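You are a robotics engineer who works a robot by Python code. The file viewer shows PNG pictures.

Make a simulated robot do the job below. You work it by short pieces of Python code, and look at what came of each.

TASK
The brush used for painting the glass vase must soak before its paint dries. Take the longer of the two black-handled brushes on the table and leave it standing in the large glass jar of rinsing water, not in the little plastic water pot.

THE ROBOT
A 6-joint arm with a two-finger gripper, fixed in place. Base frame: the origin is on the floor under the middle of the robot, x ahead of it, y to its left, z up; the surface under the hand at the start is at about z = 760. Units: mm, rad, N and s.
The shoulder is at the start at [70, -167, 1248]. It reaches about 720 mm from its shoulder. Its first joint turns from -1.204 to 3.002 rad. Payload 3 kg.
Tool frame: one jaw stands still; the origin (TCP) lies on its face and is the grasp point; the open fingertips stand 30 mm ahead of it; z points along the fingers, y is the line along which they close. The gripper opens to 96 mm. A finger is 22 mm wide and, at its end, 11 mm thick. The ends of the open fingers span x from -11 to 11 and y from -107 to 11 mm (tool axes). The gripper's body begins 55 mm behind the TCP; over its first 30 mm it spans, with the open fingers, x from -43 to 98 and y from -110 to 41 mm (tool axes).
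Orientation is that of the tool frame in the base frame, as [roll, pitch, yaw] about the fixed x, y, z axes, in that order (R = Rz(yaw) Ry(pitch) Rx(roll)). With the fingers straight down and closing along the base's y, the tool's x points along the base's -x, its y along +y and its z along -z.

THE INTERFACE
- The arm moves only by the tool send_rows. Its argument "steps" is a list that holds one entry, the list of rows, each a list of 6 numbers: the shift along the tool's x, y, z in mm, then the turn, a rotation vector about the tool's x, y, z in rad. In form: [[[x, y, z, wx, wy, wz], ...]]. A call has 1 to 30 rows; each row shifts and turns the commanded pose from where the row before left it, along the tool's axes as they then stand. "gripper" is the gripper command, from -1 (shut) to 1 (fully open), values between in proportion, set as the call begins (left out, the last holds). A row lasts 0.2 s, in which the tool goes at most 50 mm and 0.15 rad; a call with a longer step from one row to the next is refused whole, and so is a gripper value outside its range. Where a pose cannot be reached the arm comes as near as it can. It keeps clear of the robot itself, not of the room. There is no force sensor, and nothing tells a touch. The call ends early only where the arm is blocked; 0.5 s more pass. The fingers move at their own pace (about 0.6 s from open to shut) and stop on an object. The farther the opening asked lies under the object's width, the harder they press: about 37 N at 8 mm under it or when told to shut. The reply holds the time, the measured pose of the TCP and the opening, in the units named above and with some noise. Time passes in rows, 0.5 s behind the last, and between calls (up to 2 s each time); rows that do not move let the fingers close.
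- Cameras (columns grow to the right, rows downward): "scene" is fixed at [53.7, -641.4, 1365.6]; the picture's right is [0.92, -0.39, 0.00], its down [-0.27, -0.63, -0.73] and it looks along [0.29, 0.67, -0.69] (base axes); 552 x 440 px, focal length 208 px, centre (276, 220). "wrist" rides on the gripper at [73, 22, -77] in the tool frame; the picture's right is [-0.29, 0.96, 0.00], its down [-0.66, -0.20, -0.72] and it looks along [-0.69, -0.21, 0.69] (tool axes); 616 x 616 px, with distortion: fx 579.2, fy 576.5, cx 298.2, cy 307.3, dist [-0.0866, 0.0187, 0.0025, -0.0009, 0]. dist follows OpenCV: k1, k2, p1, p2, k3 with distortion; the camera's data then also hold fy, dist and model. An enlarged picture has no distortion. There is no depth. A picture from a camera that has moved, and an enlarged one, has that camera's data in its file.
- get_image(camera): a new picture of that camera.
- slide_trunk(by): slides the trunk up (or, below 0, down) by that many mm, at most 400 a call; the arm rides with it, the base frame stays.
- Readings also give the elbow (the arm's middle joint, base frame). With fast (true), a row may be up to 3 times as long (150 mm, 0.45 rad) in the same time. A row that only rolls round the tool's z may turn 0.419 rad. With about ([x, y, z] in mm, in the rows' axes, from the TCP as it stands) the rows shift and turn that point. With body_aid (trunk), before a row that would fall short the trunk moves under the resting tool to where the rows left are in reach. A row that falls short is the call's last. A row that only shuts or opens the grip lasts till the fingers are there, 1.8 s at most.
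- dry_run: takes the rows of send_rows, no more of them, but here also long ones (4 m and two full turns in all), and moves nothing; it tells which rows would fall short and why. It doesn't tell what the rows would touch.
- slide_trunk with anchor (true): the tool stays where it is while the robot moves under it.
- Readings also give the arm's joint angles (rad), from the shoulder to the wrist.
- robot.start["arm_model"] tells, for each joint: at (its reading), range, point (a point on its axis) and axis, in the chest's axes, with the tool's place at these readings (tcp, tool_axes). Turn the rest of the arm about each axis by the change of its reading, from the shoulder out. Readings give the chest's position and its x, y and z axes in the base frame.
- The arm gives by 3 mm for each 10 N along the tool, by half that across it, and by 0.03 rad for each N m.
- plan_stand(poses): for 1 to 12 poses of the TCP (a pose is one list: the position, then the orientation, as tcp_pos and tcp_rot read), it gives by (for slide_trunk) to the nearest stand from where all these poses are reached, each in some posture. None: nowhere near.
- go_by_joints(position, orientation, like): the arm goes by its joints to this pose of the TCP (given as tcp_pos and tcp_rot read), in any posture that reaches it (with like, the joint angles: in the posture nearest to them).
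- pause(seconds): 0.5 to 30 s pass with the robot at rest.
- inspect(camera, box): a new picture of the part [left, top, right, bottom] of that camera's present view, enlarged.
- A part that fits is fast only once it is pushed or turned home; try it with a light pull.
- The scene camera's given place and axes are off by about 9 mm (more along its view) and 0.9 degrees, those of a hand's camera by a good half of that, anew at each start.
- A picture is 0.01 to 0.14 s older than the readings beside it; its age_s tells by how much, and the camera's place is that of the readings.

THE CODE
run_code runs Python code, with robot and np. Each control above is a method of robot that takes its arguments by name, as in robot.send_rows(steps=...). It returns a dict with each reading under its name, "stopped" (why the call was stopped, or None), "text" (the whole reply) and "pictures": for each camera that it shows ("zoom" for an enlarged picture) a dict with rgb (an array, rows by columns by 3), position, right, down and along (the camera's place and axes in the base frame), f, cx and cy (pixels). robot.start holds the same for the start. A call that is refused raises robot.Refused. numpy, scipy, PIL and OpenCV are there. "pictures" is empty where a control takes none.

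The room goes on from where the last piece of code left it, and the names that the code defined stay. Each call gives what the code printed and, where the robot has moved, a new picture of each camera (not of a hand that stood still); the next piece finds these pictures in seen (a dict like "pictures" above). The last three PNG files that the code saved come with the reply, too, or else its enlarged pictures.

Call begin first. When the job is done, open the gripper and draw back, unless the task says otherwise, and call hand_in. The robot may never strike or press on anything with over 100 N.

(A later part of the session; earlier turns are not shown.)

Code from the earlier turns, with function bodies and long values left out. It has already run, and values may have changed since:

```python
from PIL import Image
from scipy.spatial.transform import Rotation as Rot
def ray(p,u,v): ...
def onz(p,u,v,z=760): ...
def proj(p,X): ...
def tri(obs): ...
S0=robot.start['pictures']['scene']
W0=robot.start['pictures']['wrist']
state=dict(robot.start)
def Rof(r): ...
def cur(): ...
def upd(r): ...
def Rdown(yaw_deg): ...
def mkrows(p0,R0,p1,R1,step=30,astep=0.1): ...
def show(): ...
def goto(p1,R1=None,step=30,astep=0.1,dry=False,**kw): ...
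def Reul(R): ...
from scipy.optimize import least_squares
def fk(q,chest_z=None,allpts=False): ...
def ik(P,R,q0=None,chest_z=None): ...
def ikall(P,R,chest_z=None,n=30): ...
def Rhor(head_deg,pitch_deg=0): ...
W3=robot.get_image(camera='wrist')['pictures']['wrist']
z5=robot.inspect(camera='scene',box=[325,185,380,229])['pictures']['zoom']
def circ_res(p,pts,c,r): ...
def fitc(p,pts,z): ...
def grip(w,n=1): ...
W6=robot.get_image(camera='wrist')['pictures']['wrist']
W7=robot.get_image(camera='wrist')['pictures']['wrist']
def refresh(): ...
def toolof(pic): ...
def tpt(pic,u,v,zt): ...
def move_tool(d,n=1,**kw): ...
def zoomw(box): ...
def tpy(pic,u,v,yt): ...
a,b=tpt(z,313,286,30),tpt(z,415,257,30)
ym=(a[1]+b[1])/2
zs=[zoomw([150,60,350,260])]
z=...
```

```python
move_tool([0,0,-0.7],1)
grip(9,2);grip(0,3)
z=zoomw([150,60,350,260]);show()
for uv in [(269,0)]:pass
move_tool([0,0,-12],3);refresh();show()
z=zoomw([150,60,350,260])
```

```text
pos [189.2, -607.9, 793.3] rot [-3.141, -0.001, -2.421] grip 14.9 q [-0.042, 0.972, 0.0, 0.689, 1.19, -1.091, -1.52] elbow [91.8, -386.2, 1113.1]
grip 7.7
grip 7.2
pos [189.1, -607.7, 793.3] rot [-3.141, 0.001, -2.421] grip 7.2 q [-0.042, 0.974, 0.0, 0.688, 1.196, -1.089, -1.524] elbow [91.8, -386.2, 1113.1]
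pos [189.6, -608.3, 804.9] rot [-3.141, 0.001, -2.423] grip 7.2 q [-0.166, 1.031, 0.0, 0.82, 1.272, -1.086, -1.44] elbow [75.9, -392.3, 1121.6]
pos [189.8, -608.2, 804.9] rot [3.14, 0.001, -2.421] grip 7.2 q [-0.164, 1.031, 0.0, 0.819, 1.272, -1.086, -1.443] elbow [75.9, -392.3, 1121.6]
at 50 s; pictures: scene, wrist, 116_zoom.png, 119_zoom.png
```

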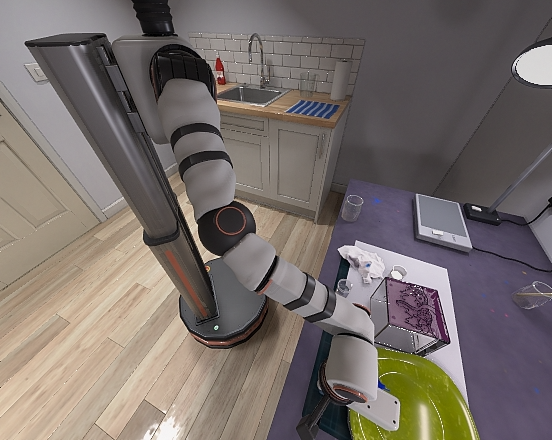

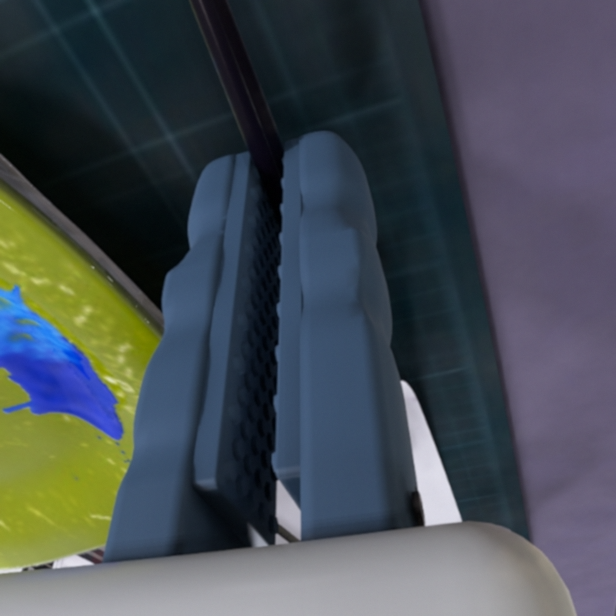

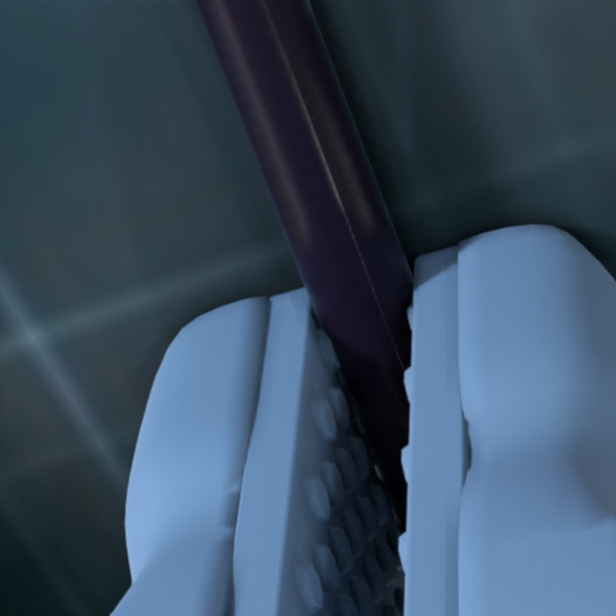

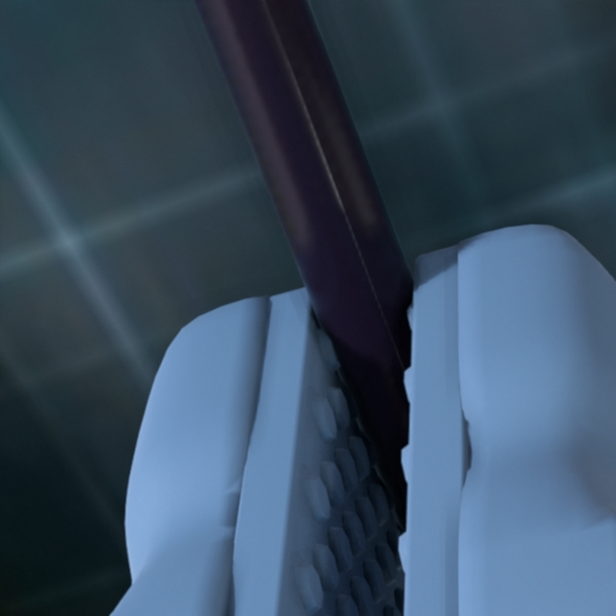

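```python
zheld=z
move_tool([0,0,-15],2)
print(state['trunk travel left (down, up)'])
r=upd(robot.slide_trunk(by=85));show();print(state['chest position'],state['trunk travel left (down, up)'])
TIP=np.array([-158,-3.6,27.])
def simpath(wps,cz=None,q=None,n=6):
    q=np.array(state['joint angles']) if q is None else q
    p0,R0=fk(q,cz)
    for p1,R1 in wps:
        p1=np.array(p1,float);rv=Rot.from_matrix(R0.T@R1).as_rotvec()
        for t in np.linspace(0,1,n*3+1)[1:]:
            P=p0+(p1-p0)*t;R=R0@Rot.from_rotvec(rv*t).as_matrix()
            q,e=ik(P,R,q,cz)
            if e>1 or abs(t*n/2-round(t*n/2))<1e-6: print(np.round(P),q,round(e,1),'tip',np.round(P+R@TIP))
        p0,R0=p1,R1;print('--')
    return q
J=np.array([585,-152.,0])
def tip_pose(T,R): return np.array(T,float)-R@TIP
simpath([([260,-450,905],Rdown(41.5)),([400,-320,980],Rdown(41.5)),([400,-320,980],Rdown(-60)),([400,-320,980],Rdown(-150)),([480,-240,1030],Rhor(30,20)),(tip_pose([585,-152,885],Rhor(30,0)),Rhor(30,0)),(tip_pose([585,-152,775],Rhor(30,0)),Rhor(30,0)),(tip_pose([562,-165,768],Rhor(30,30)),Rhor(30,30))])
```

```text
pos [190.7, -610.5, 819.0] rot [-3.141, 0.001, -2.421] grip 7.2 q [-0.281, 1.103, 0.0, 0.923, 1.363, -1.066, -1.381] elbow [63.6, -400.9, 1141.4]
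[-840.0, 100.0]
pos [190.9, -610.3, 903.5] rot [3.14, 0.003, -2.421] grip 7.2 q [-0.293, 1.11, 0.0, 0.932, 1.374, -1.063, -1.377] elbow [62.1, -401.9, 1225.6]
[-0.4, -5.2, 1346.9] [-925.0, 15.0]
[ 213. -556.  905.] [-0.61  1.24  0.    1.33  1.41 -0.9  -1.01] 0.0 tip [ 334. -454.  878.]
[ 237. -503.  905.] [-0.69  1.26  0.    1.57  1.26 -0.88 -0.73] 0.0 tip [ 357. -401.  878.]
[ 260. -450.  905.] [-0.58  1.12  0.    1.72  1.03 -1.06 -0.57] 0.0 tip [ 381. -348.  878.]
--
[ 307. -407.  930.] [-0.33  0.92  0.    1.8   0.87 -1.38 -0.54] 0.0 tip [ 427. -305.  903.]
[ 353. -363.  955.] [-0.06  0.65  0.    1.8   0.65 -1.69 -0.59] 0.0 tip [ 474. -261.  928.]
[ 400. -320.  980.] [ 0.18  0.39  0.    1.72  0.4  -1.89 -0.67] 0.0 tip [ 521. -218.  953.]
--
[ 400. -320.  980.] [ 0.18  0.39  0.    1.72  0.4  -1.89 -0.08] 0.0 tip [ 557. -302.  953.]
[ 400. -320.  980.] [ 0.18  0.39  0.    1.72  0.4  -1.89  0.52] 0.0 tip [ 540. -393.  953.]
[ 400. -320.  980.] [ 0.18  0.39  0.    1.72  0.4  -1.89  1.11] 0.0 tip [ 476. -459.  953.]
--
[ 400. -320.  980.] [ 0.18  0.39  0.    1.72  0.4  -1.89  1.63] 0.0 tip [ 396. -478.  953.]
[ 400. -320.  980.] [ 0.18  0.39  0.    1.72  0.4  -1.89  2.15] 0.0 tip [ 318. -455.  953.]
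[ 400. -320.  980.] [ 0.18  0.39  0.    1.72  0.4  -1.89  2.68] 0.0 tip [ 261. -396.  953.]
--
[ 427. -293.  997.] [-0.02  0.58  0.    1.93  0.73 -1.47  2.83] 0.0 tip [ 308. -357.  909.]
[ 453. -267. 1013.] [-0.18  0.68  0.    1.99  0.91 -0.94  2.81] 0.0 tip [ 375. -308.  880.]
[ 480. -240. 1030.] [-0.2   0.62  0.    1.91  1.24 -0.54  2.46] 0.0 tip [ 453. -251.  872.]
--
[ 508. -216. 1034.] [-0.09  0.47  0.    1.82  1.33 -0.55  2.27] 0.0 tip [ 497. -218.  874.]
[ 536. -192. 1039.] [ 0.02  0.37  0.    1.69  1.47 -0.54  2.04] 0.0 tip [ 541. -185.  879.]
[ 563. -169. 1043.] [ 0.14  0.29  0.    1.52  1.7  -0.54  1.75] 0.0 tip [ 585. -152.  885.]
--
[ 563. -169. 1006.] [ 0.19  0.29  0.    1.32  1.93 -0.6   1.47] 0.0 tip [ 585. -152.  848.]
[ 563. -169.  970.] [ 0.28  0.27  0.    1.03  2.14 -0.7   1.19] 0.0 tip [ 585. -152.  812.]
[ 563. -169.  933.] [ 0.56  0.25  0.    0.37  2.33 -0.97  0.81] 1.2 tip [ 585. -152.  775.]
--
[ 577. -161.  929.] [ 0.79  0.23  0.    0.03  2.21 -0.93  0.77] 1.1 tip [ 578. -156.  769.]
[ 580. -159.  928.] [ 0.81  0.22  0.    0.03  2.18 -0.9   0.79] 2.4 tip [ 577. -156.  768.]
[ 582. -158.  927.] [ 0.82  0.22  0.    0.03  2.14 -0.87  0.82] 3.6 tip [ 576. -157.  767.]
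[ 585. -156.  926.] [ 0.83  0.21  0.    0.03  2.1  -0.84  0.84] 4.6 tip [ 574. -158.  767.]
[ 588. -154.  926.] [ 0.85  0.2   0.    0.03  2.06 -0.81  0.88] 5.5 tip [ 573. -159.  766.]
[ 590. -153.  925.] [ 0.86  0.19  0.    0.03  2.02 -0.78  0.91] 6.3 tip [ 572. -159.  766.]
[ 593. -151.  924.] [ 0.87  0.19  0.    0.03  1.97 -0.75  0.95] 6.8 tip [ 570. -160.  766.]
[ 596. -150.  923.] [ 0.89  0.18  0.    0.03  1.92 -0.72  0.99] 7.2 tip [ 569. -161.  766.]
[ 598. -148.  922.] [ 0.9   0.17  0.    0.03  1.87 -0.69  1.03] 7.4 tip [ 568. -162.  766.]
[ 601. -147.  922.] [ 0.91  0.15  0.    0.03  1.81 -0.66  1.08] 7.4 tip [ 567. -162.  766.]
[ 604. -145.  921.] [ 0.93  0.14  0.    0.03  1.75 -0.63  1.13] 7.2 tip [ 565. -163.  766.]
[ 607. -143.  920.] [ 0.94  0.13  0.    0.03  1.69 -0.6   1.19] 6.8 tip [ 564. -164.  767.]
[ 609. -142.  919.] [ 0.95  0.12  0.    0.03  1.62 -0.58  1.26] 6.1 tip [ 563. -164.  767.]
[ 612. -140.  918.] [ 0.97  0.1   0.    0.03  1.54 -0.56  1.32] 5.3 tip [ 562. -165.  768.]
--
at 52 s; pictures: scene, wrist
```

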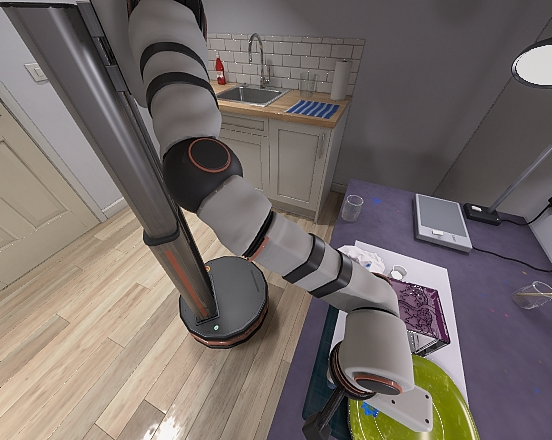

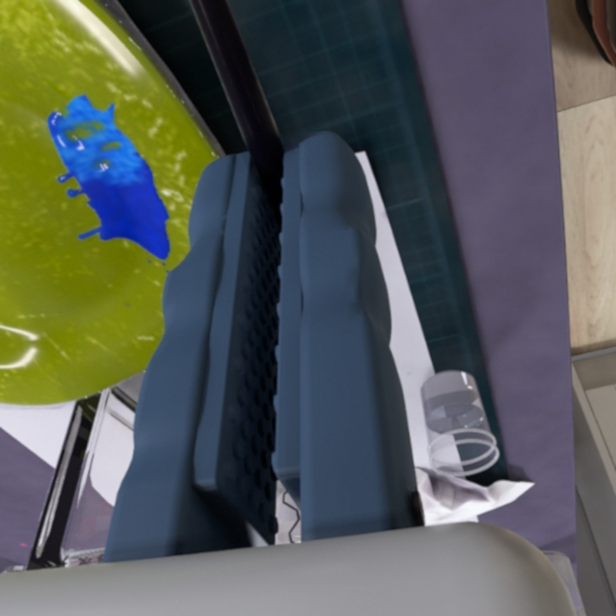

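```python
goto([260,-460,905],Rdown(41.5),dry=True)
r=goto([260,-460,905],Rdown(41.5),step=20)
goto([400,-320,980],Rdown(41.5),dry=True)
r=goto([400,-320,980],Rdown(41.5),step=20)
goto([400,-320,980],Rdown(-55),dry=True)
r=goto([400,-320,980],Rdown(-55),astep=0.1)
robot.inspect(camera='scene',box=[300,150,450,270])
```

```text
every row is in reach
pos [259.6, -457.5, 904.5] rot [-3.137, -0.003, -2.422] grip 7.2 q [-0.576, 1.122, 0.0, 1.698, 1.047, -1.058, -0.585] elbow [28.2, -403.8, 1237.5]
every row is in reach
pos [401.7, -323.2, 980.4] rot [-3.139, -0.003, -2.422] grip 7.2 q [0.187, 0.389, 0.0, 1.714, 0.401, -1.892, -0.665] elbow [139.6, -268.5, 1111.0]
every row is in reach
pos [398.5, -318.0, 979.4] rot [3.137, -0.003, 2.187] grip 7.2 q [0.166, 0.393, 0.0, 1.738, 0.412, -1.888, 1.023] elbow [136.6, -268.5, 1111.8]
at 61 s; pictures: scene, wrist, 130_zoom.png
```

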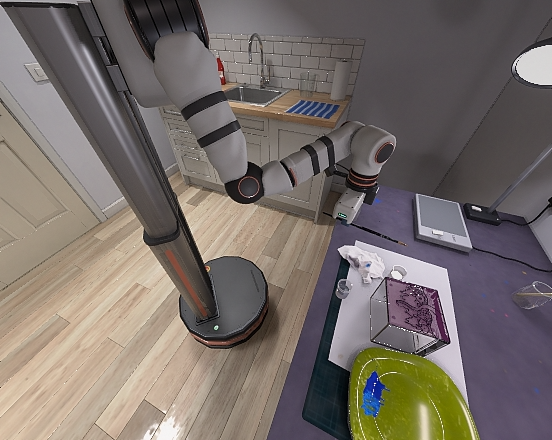

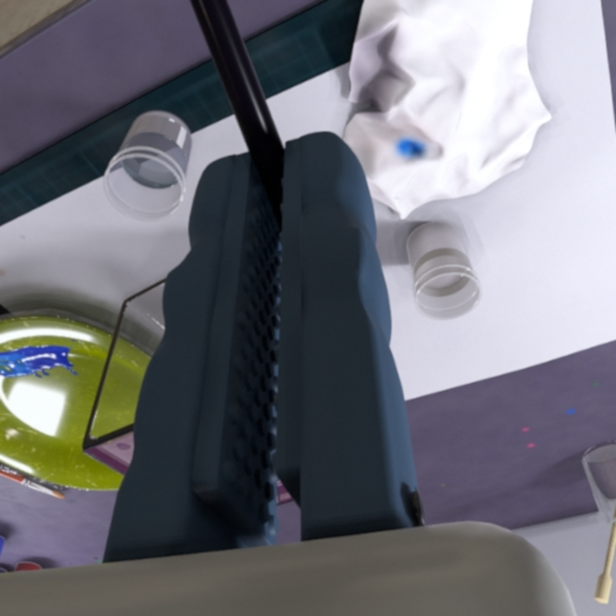

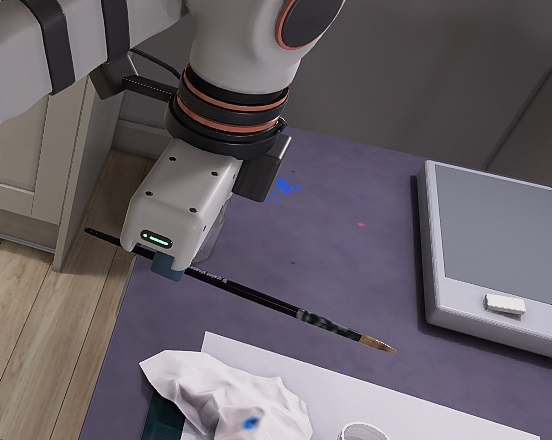

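```python
def snap(box):
    s=robot.inspect(camera='scene',box=box)['pictures']['zoom']
    w=robot.get_image(camera='wrist')['pictures']['wrist']
    return dict(s=s,w=w,pose=cur(),cpose=toolof(w))
obsA=snap([300,150,450,270])
goto([400,-320,985],Rdown(-145),dry=True)
r=goto([400,-320,985],Rdown(-145),astep=0.1)
obsB=snap([280,170,430,290])
goto([480,-240,1040],Rhor(35,20),dry=True)
r=goto([480,-240,1040],Rhor(35,20),astep=0.08)
obsC=snap([280,130,430,250])
```

```text
every row is in reach
pos [399.4, -322.4, 986.0] rot [-3.136, 0.002, 0.613] grip 7.2 q [0.175, 0.408, 0.0, 1.747, 0.429, -1.911, 2.602] elbow [140.3, -270.7, 1112.5]
every row is in reach
pos [480.7, -239.2, 1039.8] rot [3.13, -1.224, 0.618] grip 6.8 q [-0.178, 0.7, 0.0, 1.902, 1.412, -0.578, 2.356] elbow [61.3, -334.2, 1145.3]
at 68 s; pictures: scene, wrist, 132_zoom.png, 136_zoom.png, 140_zoom.png
```

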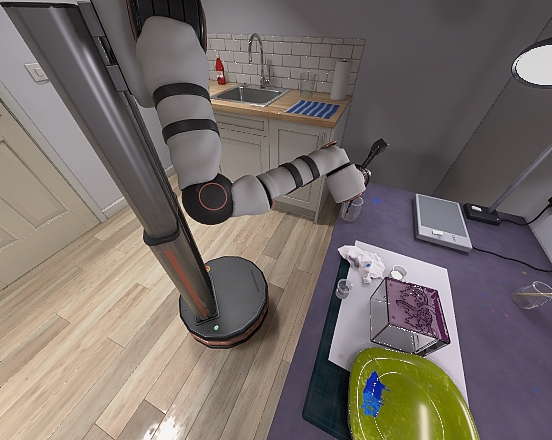

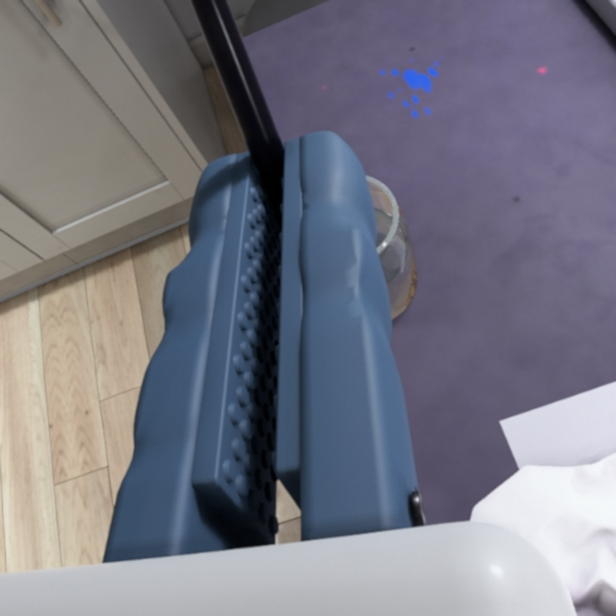

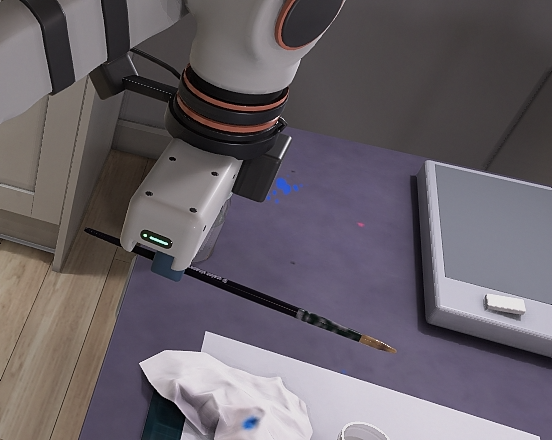

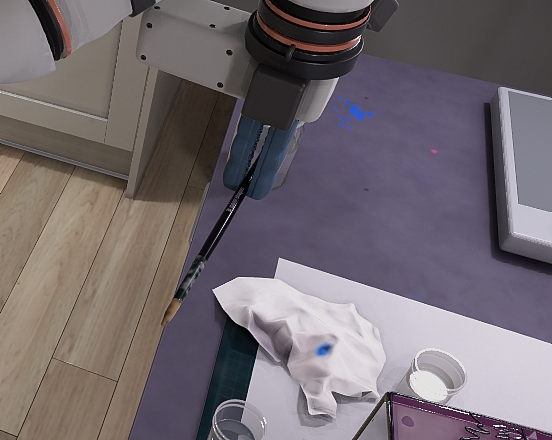

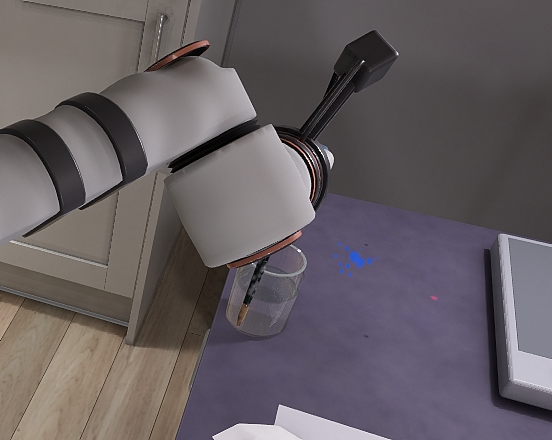

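```python
WC=obsC['w']
pink,e=tri([(WC,542,70),(W7,241,457),(W0,560,279)]);print(pink,e)
splash,e=tri([(WC,417,79),(W6,491,341)]);print(splash,e)
pc,e=tri([(WC,500,421),(W6,161,69),(W3,322,100),(W0,485,78)]);print(pc,e)
print('jar rim pts now',[onz(WC,u,v,847) for u,v in [(368,177),(392,192),(400,218),(382,250)]],[np.hypot(*(onz(WC,u,v,847)[:2]-J[:2])) for u,v in [(368,177),(392,192),(400,218),(382,250)]])
known=[(obsB['s'],(279,258),pc),(obsB['s'],(213,289),[439.2,-283,763.2]),(obsB['s'],(323,350),[482,-386,778.8]),(obsB['s'],(357,112),splash),(obsB['s'],(434,151),pink),(z5,(302,152),[585,-152,847]),
 (S0,(344.6,324),[310,-508,767]),(S0,(317.4,431.3),[140,-657,767])]
tips=[(obsA,(397,352)),(obsB,(163,326)),(obsC,(238,327))]
def adj(p,x):
    q=dict(p);Rr=Rot.from_rotvec(x[3:6]/1000).as_matrix()
    q['position']=p['position']+x[:3]
    for k in('right','down','along'):q[k]=Rr@p[k]
    return q
def rayerr(p,uv,X):
    o,d=ray(p,*uv);v=np.array(X,float)-o;return v-d*(v@d)
def f(x):
    out=[]
    for p,uv,X in known: out+=list(rayerr(adj(p,x),uv,X)/1.5)
    for ob,uv in tips:
        P,R=ob['pose'];out+=list(rayerr(adj(ob['s'],x),uv,P+R@x[6:9])/1.5)
    out+=list(x[:3]/9)+list(x[3:6]/15)+list((x[6:9]-TIP)/10)
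    return np.array(out)
s=least_squares(f,np.r_[np.zeros(6),TIP]);print(s.x);print(s.fun[:33].reshape(-1,3)*1.5)
SX=s.x
P,R=obsA['pose'];o,d=ray(adj(obsA['s'],SX),85,230);o=R.T@(o-P);d=R.T@d;print('end',o+d*(-3.6-o[1])/d[1])
```

```text
[ 800.74 -202.37  761.27] [np.float64(1.735600087124245), np.float64(1.2924139474581482), np.float64(0.9746429661747137)]
[ 759.71 -112.41  767.95] [np.float64(0.41273108332598957), np.float64(0.4127310833260728)]
[ 527.75 -270.74  759.88] [np.float64(0.45722959556116605), np.float64(0.5216432957843533), np.float64(0.800531021800691), np.float64(1.418738808526721)]
jar rim pts now [array([ 615.56, -151.64,  847.  ]), array([ 610.49, -169.84,  847.  ]), array([ 595.99, -181.6 ,  847.  ]), array([ 573.65, -180.78,  847.  ])] [np.float64(30.55794946969275), np.float64(31.117941325591094), np.float64(31.57896919918302), np.float64(30.931144796043146)]
[   4.96    7.49  -10.43   -8.28   -0.5    27.07 -159.21   -2.88   28.03]
[[ 0.06 -0.29 -0.13]
 [-0.17 -0.91 -0.65]
 [ 0.06 -0.64 -0.23]
 [-0.67  1.7   0.7 ]
 [ 0.17 -0.93 -0.47]
 [-0.42 -0.16 -0.59]
 [ 0.57 -0.3   0.18]
 [ 0.28  1.22 -0.01]
 [ 0.55  0.09  0.62]
 [-0.55 -0.08 -0.33]
 [ 0.26  0.51  0.63]]
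end [70.06 -3.6  30.34]
at 68 s; pictures: none, as the robot has not moved
```

```python
TIP=np.array([-159.,-3.2,28.])
HD=22
q=simpath([(tip_pose([585,-152,885],Rhor(HD,5)),Rhor(HD,5))])
cz=state['chest position'][2]
simpath([(tip_pose([585,-152,790],Rhor(HD,5)),Rhor(HD,5)),(tip_pose([564,-160,769],Rhor(HD,27)),Rhor(HD,27)),(tip_pose([564,-160,769],Rhor(HD,27))-Rhor(HD,27)[:,2]*80,Rhor(HD,27))],cz=cz-95,q=q)
goto(tip_pose([585,-152,885],Rhor(HD,5)),Rhor(HD,5),dry=True)
r=goto(tip_pose([585,-152,885],Rhor(HD,5)),Rhor(HD,5),step=15,astep=0.06)
refresh()
obsD=snap([300,130,420,240])
P,R=cur();print('tip',P+R@TIP,proj(adj(obsD['s'],SX),P+R@TIP))
```

```text
[ 511. -211. 1042.] [-0.07  0.46  0.    1.84  1.23 -0.59  2.35] 0.0 tip [ 498. -217.  881.]
[ 542. -186. 1044.] [ 0.02  0.27  0.    1.75  1.13 -0.55  2.29] 0.0 tip [ 541. -184.  883.]
[ 573. -160. 1046.] [ 0.12  0.12  0.    1.63  1.11 -0.46  2.17] 0.0 tip [ 585. -152.  885.]
--
[ 573. -160.  951.] [ 0.12  0.12  0.    1.63  1.11 -0.46  2.17] 0.0 tip [ 585. -152.  790.]
[ 573. -160.  951.] [ 0.12  0.12  0.    1.63  1.11 -0.46  2.17] 0.0 tip [ 585. -152.  790.]
[ 573. -160.  951.] [ 0.12  0.12  0.    1.63  1.11 -0.46  2.17] 0.0 tip [ 585. -152.  790.]
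--
[ 585. -155.  942.] [ 0.18  0.06  0.    1.58  0.83 -0.55  2.37] 0.0 tip [ 578. -155.  780.]
[ 597. -150.  933.] [ 0.26  0.02  0.    1.51  0.63 -0.66  2.5 ] 0.0 tip [ 571. -157.  773.]
[ 609. -145.  923.] [ 0.35 -0.02  0.    1.41  0.48 -0.76  2.58] 0.0 tip [ 564. -160.  769.]
--
[ 587. -154.  935.] [ 0.26  0.    0.    1.57  0.48 -0.82  2.63] 0.0 tip [ 542. -169.  781.]
[ 565. -163.  948.] [ 0.18  0.04  0.    1.72  0.48 -0.88  2.67] 0.0 tip [ 520. -178.  793.]
[ 543. -172.  960.] [ 0.1   0.08  0.    1.85  0.49 -0.92  2.72] 0.0 tip [ 498. -187.  805.]
--
every row is in reach
pos [571.6, -161.3, 1043.5] rot [3.127, -1.48, 0.401] grip 6.8 q [0.108, 0.12, 0.0, 1.639, 1.098, -0.463, 2.18] elbow [123.0, -199.2, 1090.3]
tip [ 584.   -152.89  884.33] [266.23 251.23]
at 71 s; pictures: scene, wrist, 146_zoom.png
```

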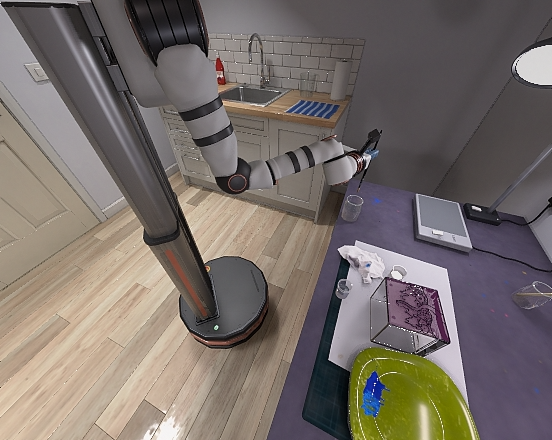

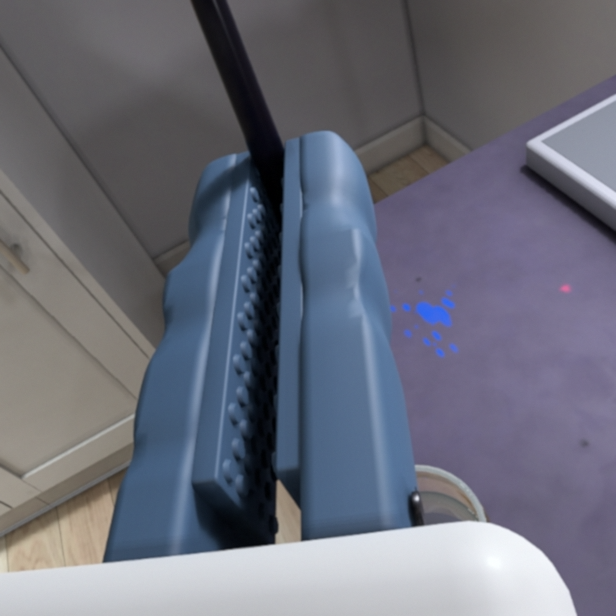

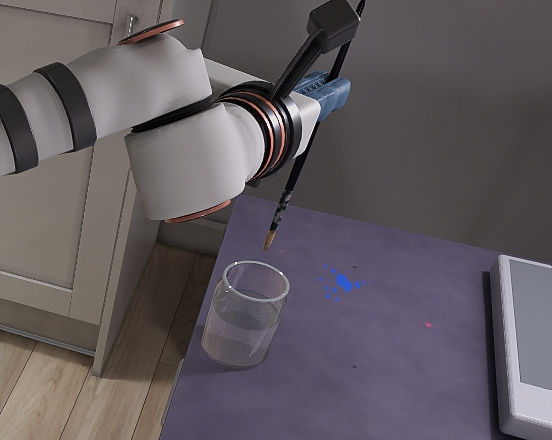

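```python
r=upd(robot.slide_trunk(by=-50));refresh()
o1=snap([315,160,395,230]);P,R=cur();print('tip',P+R@TIP,proj(adj(o1['s'],SX),P+R@TIP),proj(adj(o1['s'],SX),[585,-152,847]))
r=upd(robot.slide_trunk(by=-45));refresh();show()
o2=snap([315,160,395,230]);P,R=cur();print('tip',P+R@TIP,proj(adj(o2['s'],SX),P+R@TIP))
```

```text
tip [ 582.3  -152.49  833.93] [267.42 271.34] [276.01 253.6 ]
pos [571.3, -161.8, 949.6] rot [-3.141, -1.478, 0.387] grip 6.8 q [0.106, 0.122, 0.0, 1.635, 1.103, -0.461, 2.175] elbow [122.1, -195.4, 995.8]
tip [ 582.26 -153.86  788.69] [250.51 326.41]
at 74 s; pictures: scene, wrist, 151_zoom.png, 155_zoom.png
```

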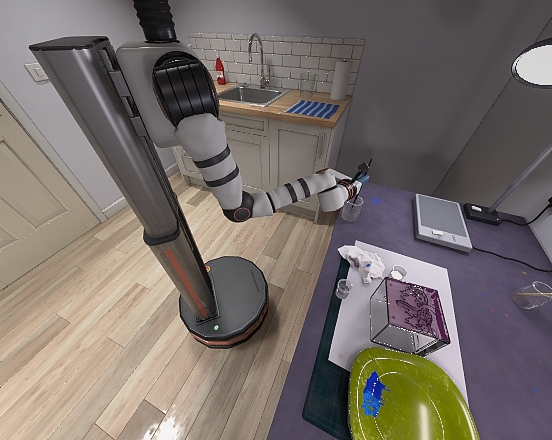

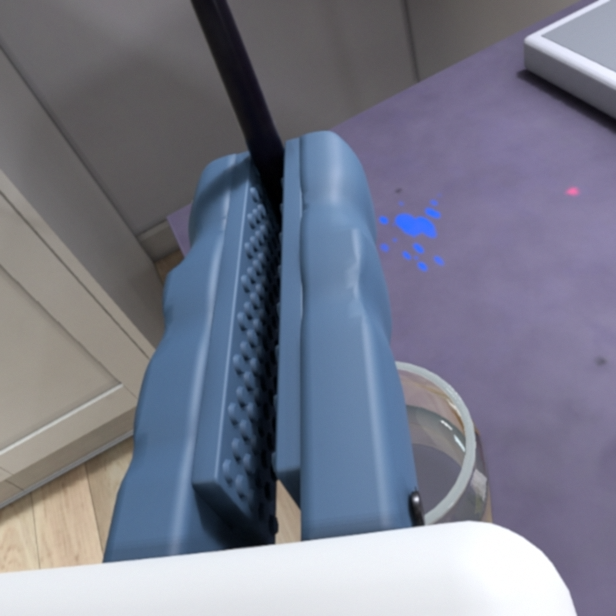

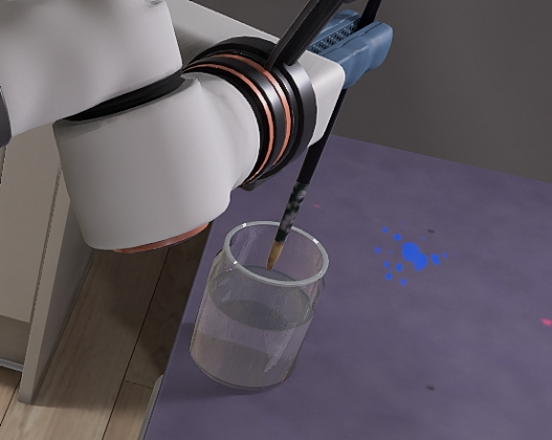

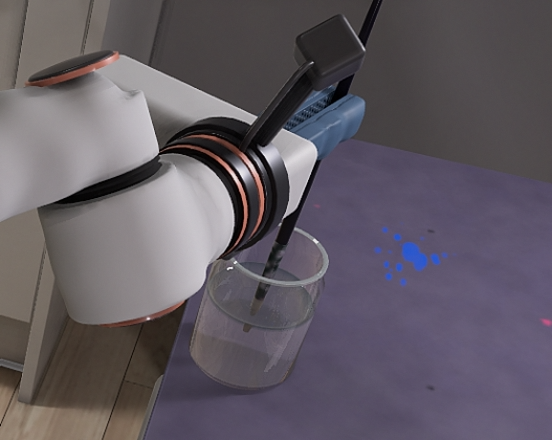

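```python
w=o2['w']
pts=[(397,362),(440,378),(468,410),(476,455),(457,503)]
print([round(float(np.hypot(*(onz(w,u,v,847)[:2]-J[:2]))),1) for u,v in pts],fitc(w,pts,847))
hd=np.array([np.cos(np.radians(HD)),np.sin(np.radians(HD)),0])
def report():
    P,R=cur();T=P+R@TIP;a=R[:,0];X=T+a*(847-T[2])/a[2]
    ld=np.array([-hd[1],hd[0],0])
    print('tip',T,'rel',(T-J)@hd,(T-J)@ld,'at rim',(X-J)@hd,(X-J)@ld,'tilt',np.degrees(np.arccos(a[2])))
T=J-hd*20;T[2]=775
r=goto(tip_pose(T,Rhor(HD,26)),Rhor(HD,26),step=8,astep=0.04);refresh();report()
o3=snap([315,160,395,230])
```

```text
[32.0, 32.3, 32.8, 33.3, 33.8] (array([ 584.01, -152.41,   33.  ]), np.float64(0.0477472160669663))
pos [609.4, -144.0, 929.6] rot [-3.13, -1.12, 0.374] grip 6.8 q [0.335, -0.028, 0.0, 1.44, 0.485, -0.752, 2.585] elbow [179.2, -160.9, 1016.0]
tip [ 566.98 -156.78  774.5 ] rel -18.497823499030446 2.3152914721193634 at rim 16.59371023299344 1.965331816352436 tilt 25.828726945347775
at 77 s; pictures: scene, wrist, 160_zoom.png
```

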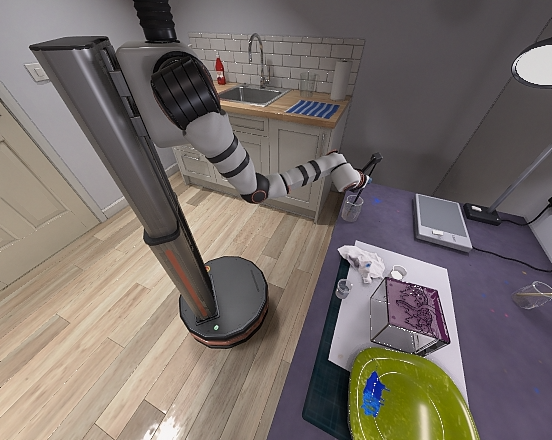

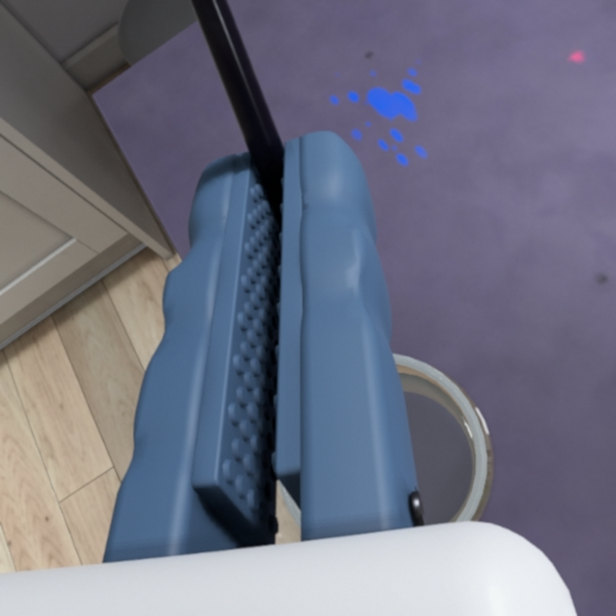

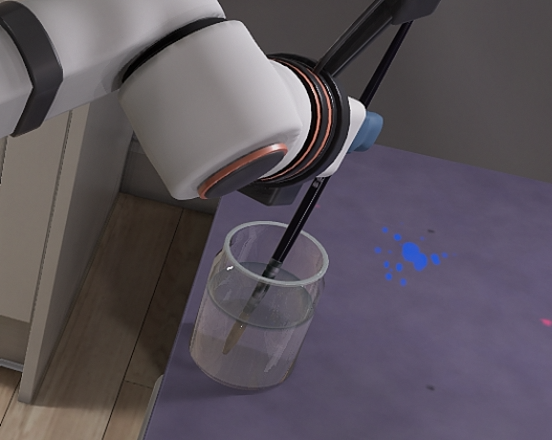

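```python
ld=np.array([-hd[1],hd[0],0])
T=J-hd*24-ld*1.0;T[2]=768
r=goto(tip_pose(T,Rhor(HD,29)),Rhor(HD,29),step=3,astep=0.02);refresh();report()
o4=snap([325,170,385,230])
```

```text
pos [614.2, -146.4, 921.0] rot [3.134, -1.069, 0.39] grip 6.8 q [0.374, -0.03, 0.0, 1.381, 0.447, -0.777, 2.595] elbow [190.0, -158.2, 1017.9]
tip [ 564.95 -163.27  768.12] rel -22.81119269104568 -2.9417342765674177 at rim 20.46331918193617 -2.6808912034458303 tilt 28.750811700514987
at 79 s; pictures: scene, wrist, 165_zoom.png
```

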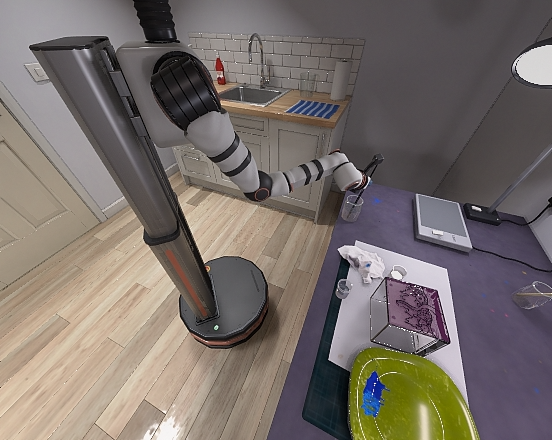

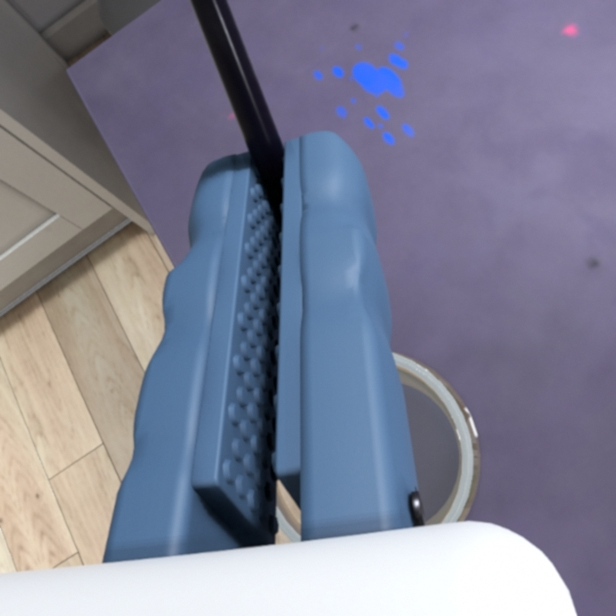

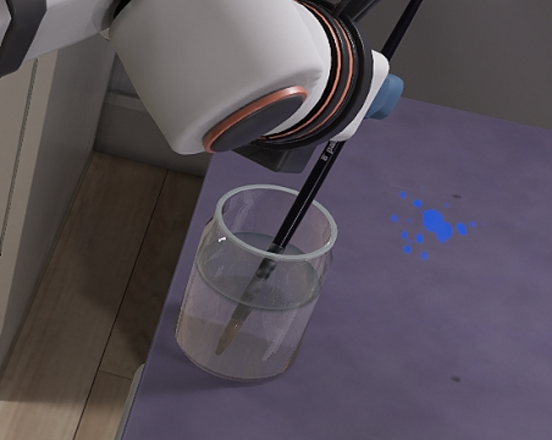

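```python
grip(11,3)
o5=snap([325,170,385,230])
grip(26,3);robot.pause(seconds=1.0)
o6=snap([325,170,385,230])
```

```text
grip 10.9
grip 25.8
at 82 s; pictures: scene, wrist, 169_zoom.png, 173_zoom.png
```

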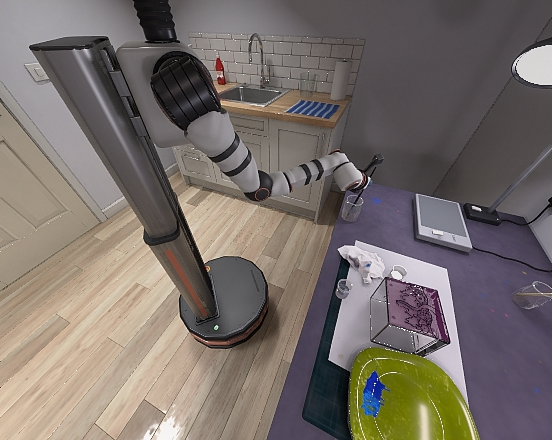

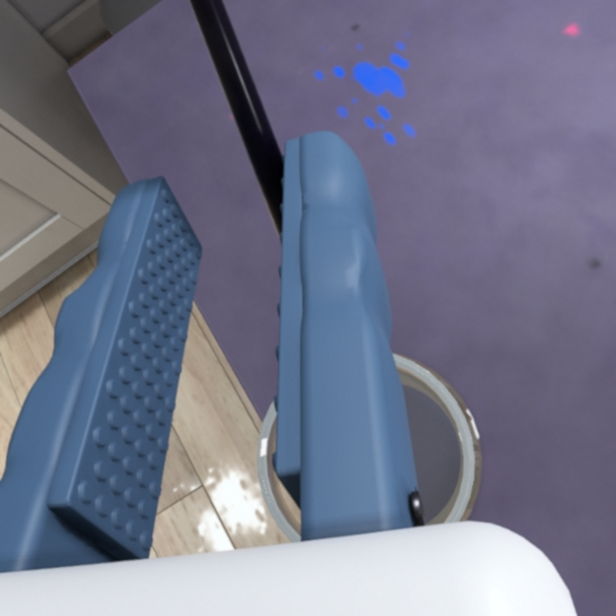

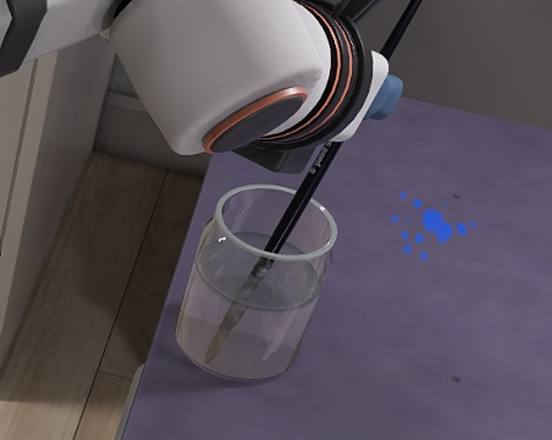

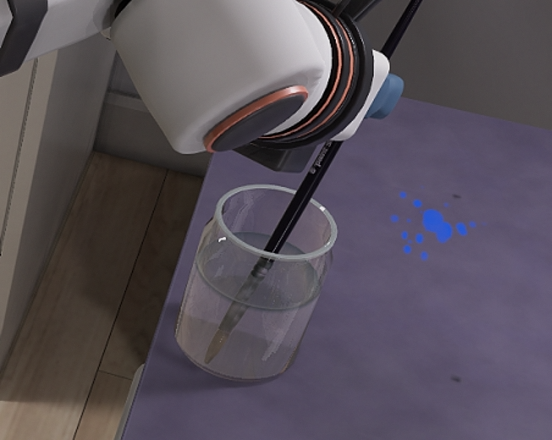

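```python
move_tool([0,3,-15],3)
move_tool([0,0,-65],4)
o7=snap([315,150,405,230])
r=upd(robot.slide_trunk(by=80))
P,R=cur()
goto(P+[-60,-70,10],Rhor(HD,35),dry=True)
r=goto(P+[-60,-70,10],Rhor(HD,35),step=20,gripper=1)
robot.pause(seconds=3)
o8=snap([315,150,405,230])
```

```text
pos [601.4, -154.4, 927.3] rot [3.141, -1.066, 0.385] grip 25.8 q [0.326, -0.007, 0.0, 1.47, 0.457, -0.817, 2.618] elbow [177.8, -165.8, 1013.7]
pos [549.0, -175.1, 957.6] rot [3.141, -1.068, 0.387] grip 25.8 q [0.134, 0.073, 0.0, 1.824, 0.468, -0.956, 2.726] elbow [132.4, -183.7, 995.8]
every row is in reach
pos [488.7, -244.0, 1049.4] rot [3.14, -0.958, 0.388] grip 95.5 q [-0.086, 0.504, 0.0, 2.059, 0.675, -0.963, 2.978] elbow [79.7, -294.2, 1101.8]
at 90 s; pictures: scene, wrist, 178_zoom.png, 184_zoom.png
```

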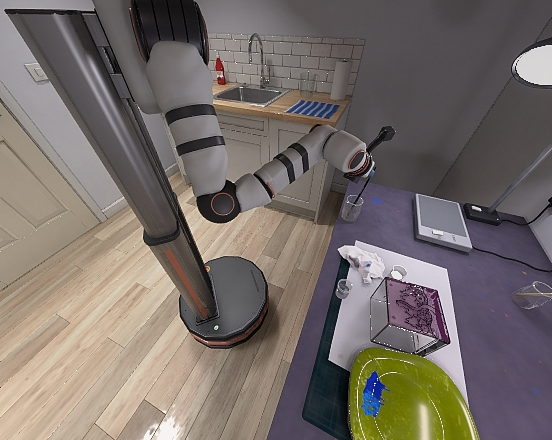

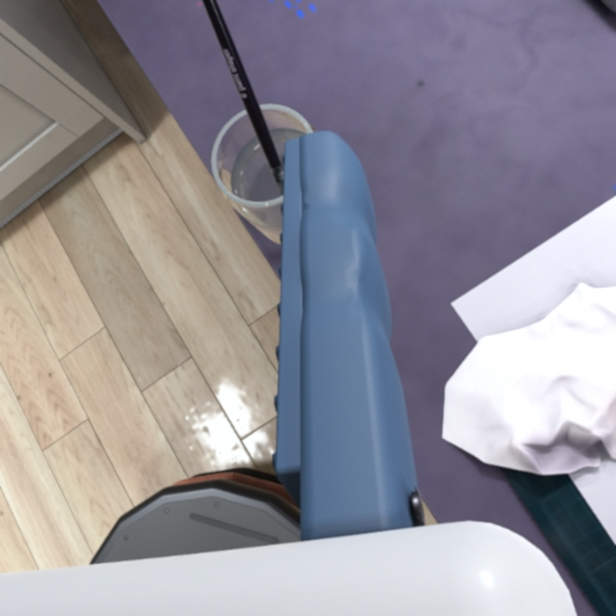

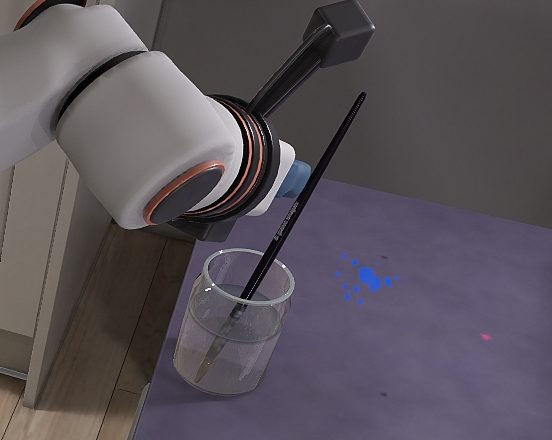

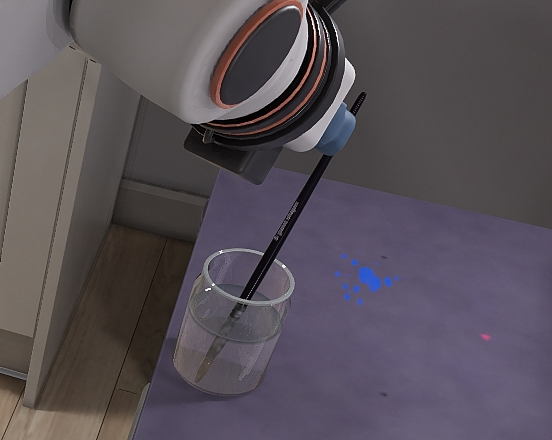

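```python
r=upd(robot.slide_trunk(by=25))
robot.pause(seconds=5)
Sf=robot.get_image(camera='scene')['pictures']['scene']
a=S0['rgb'][160:440,280:552];b=Sf['rgb'][160:440,280:552]
Image.fromarray(np.hstack([a,b])).resize((1088,560),Image.LANCZOS).save('cmp.png')
zf=robot.inspect(camera='scene',box=[315,150,405,230])['pictures']['zoom']
Image.fromarray(zf['rgb']).save('final.png')
```

```text
at 96 s; pictures: scene, wrist, cmp.png, final.png
```

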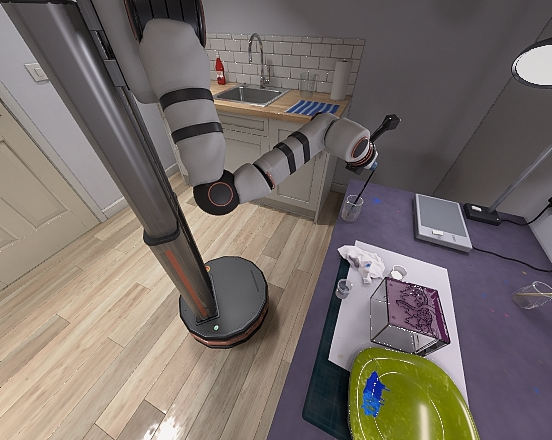

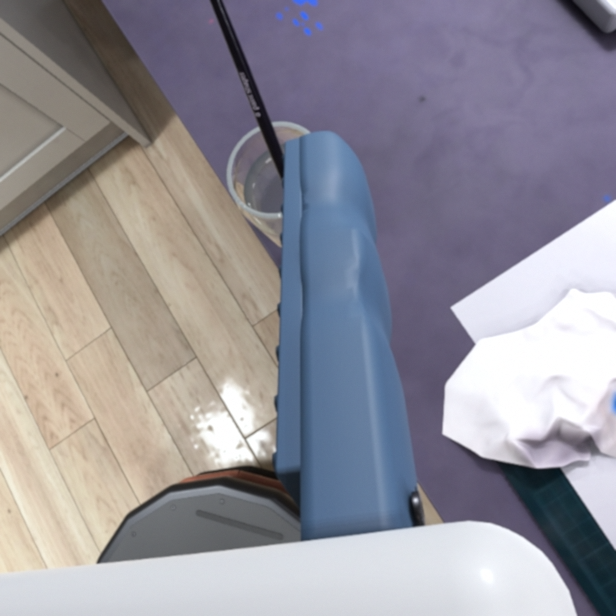

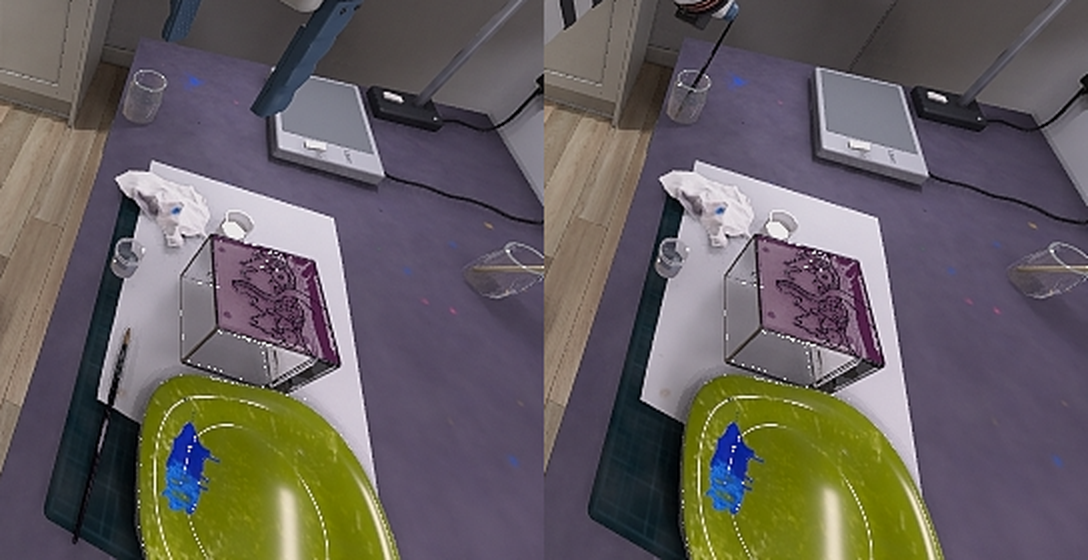

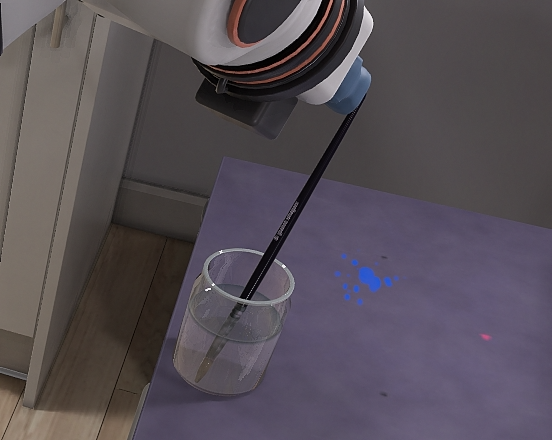

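Request:
hand_in()

```text
Handed in.
```

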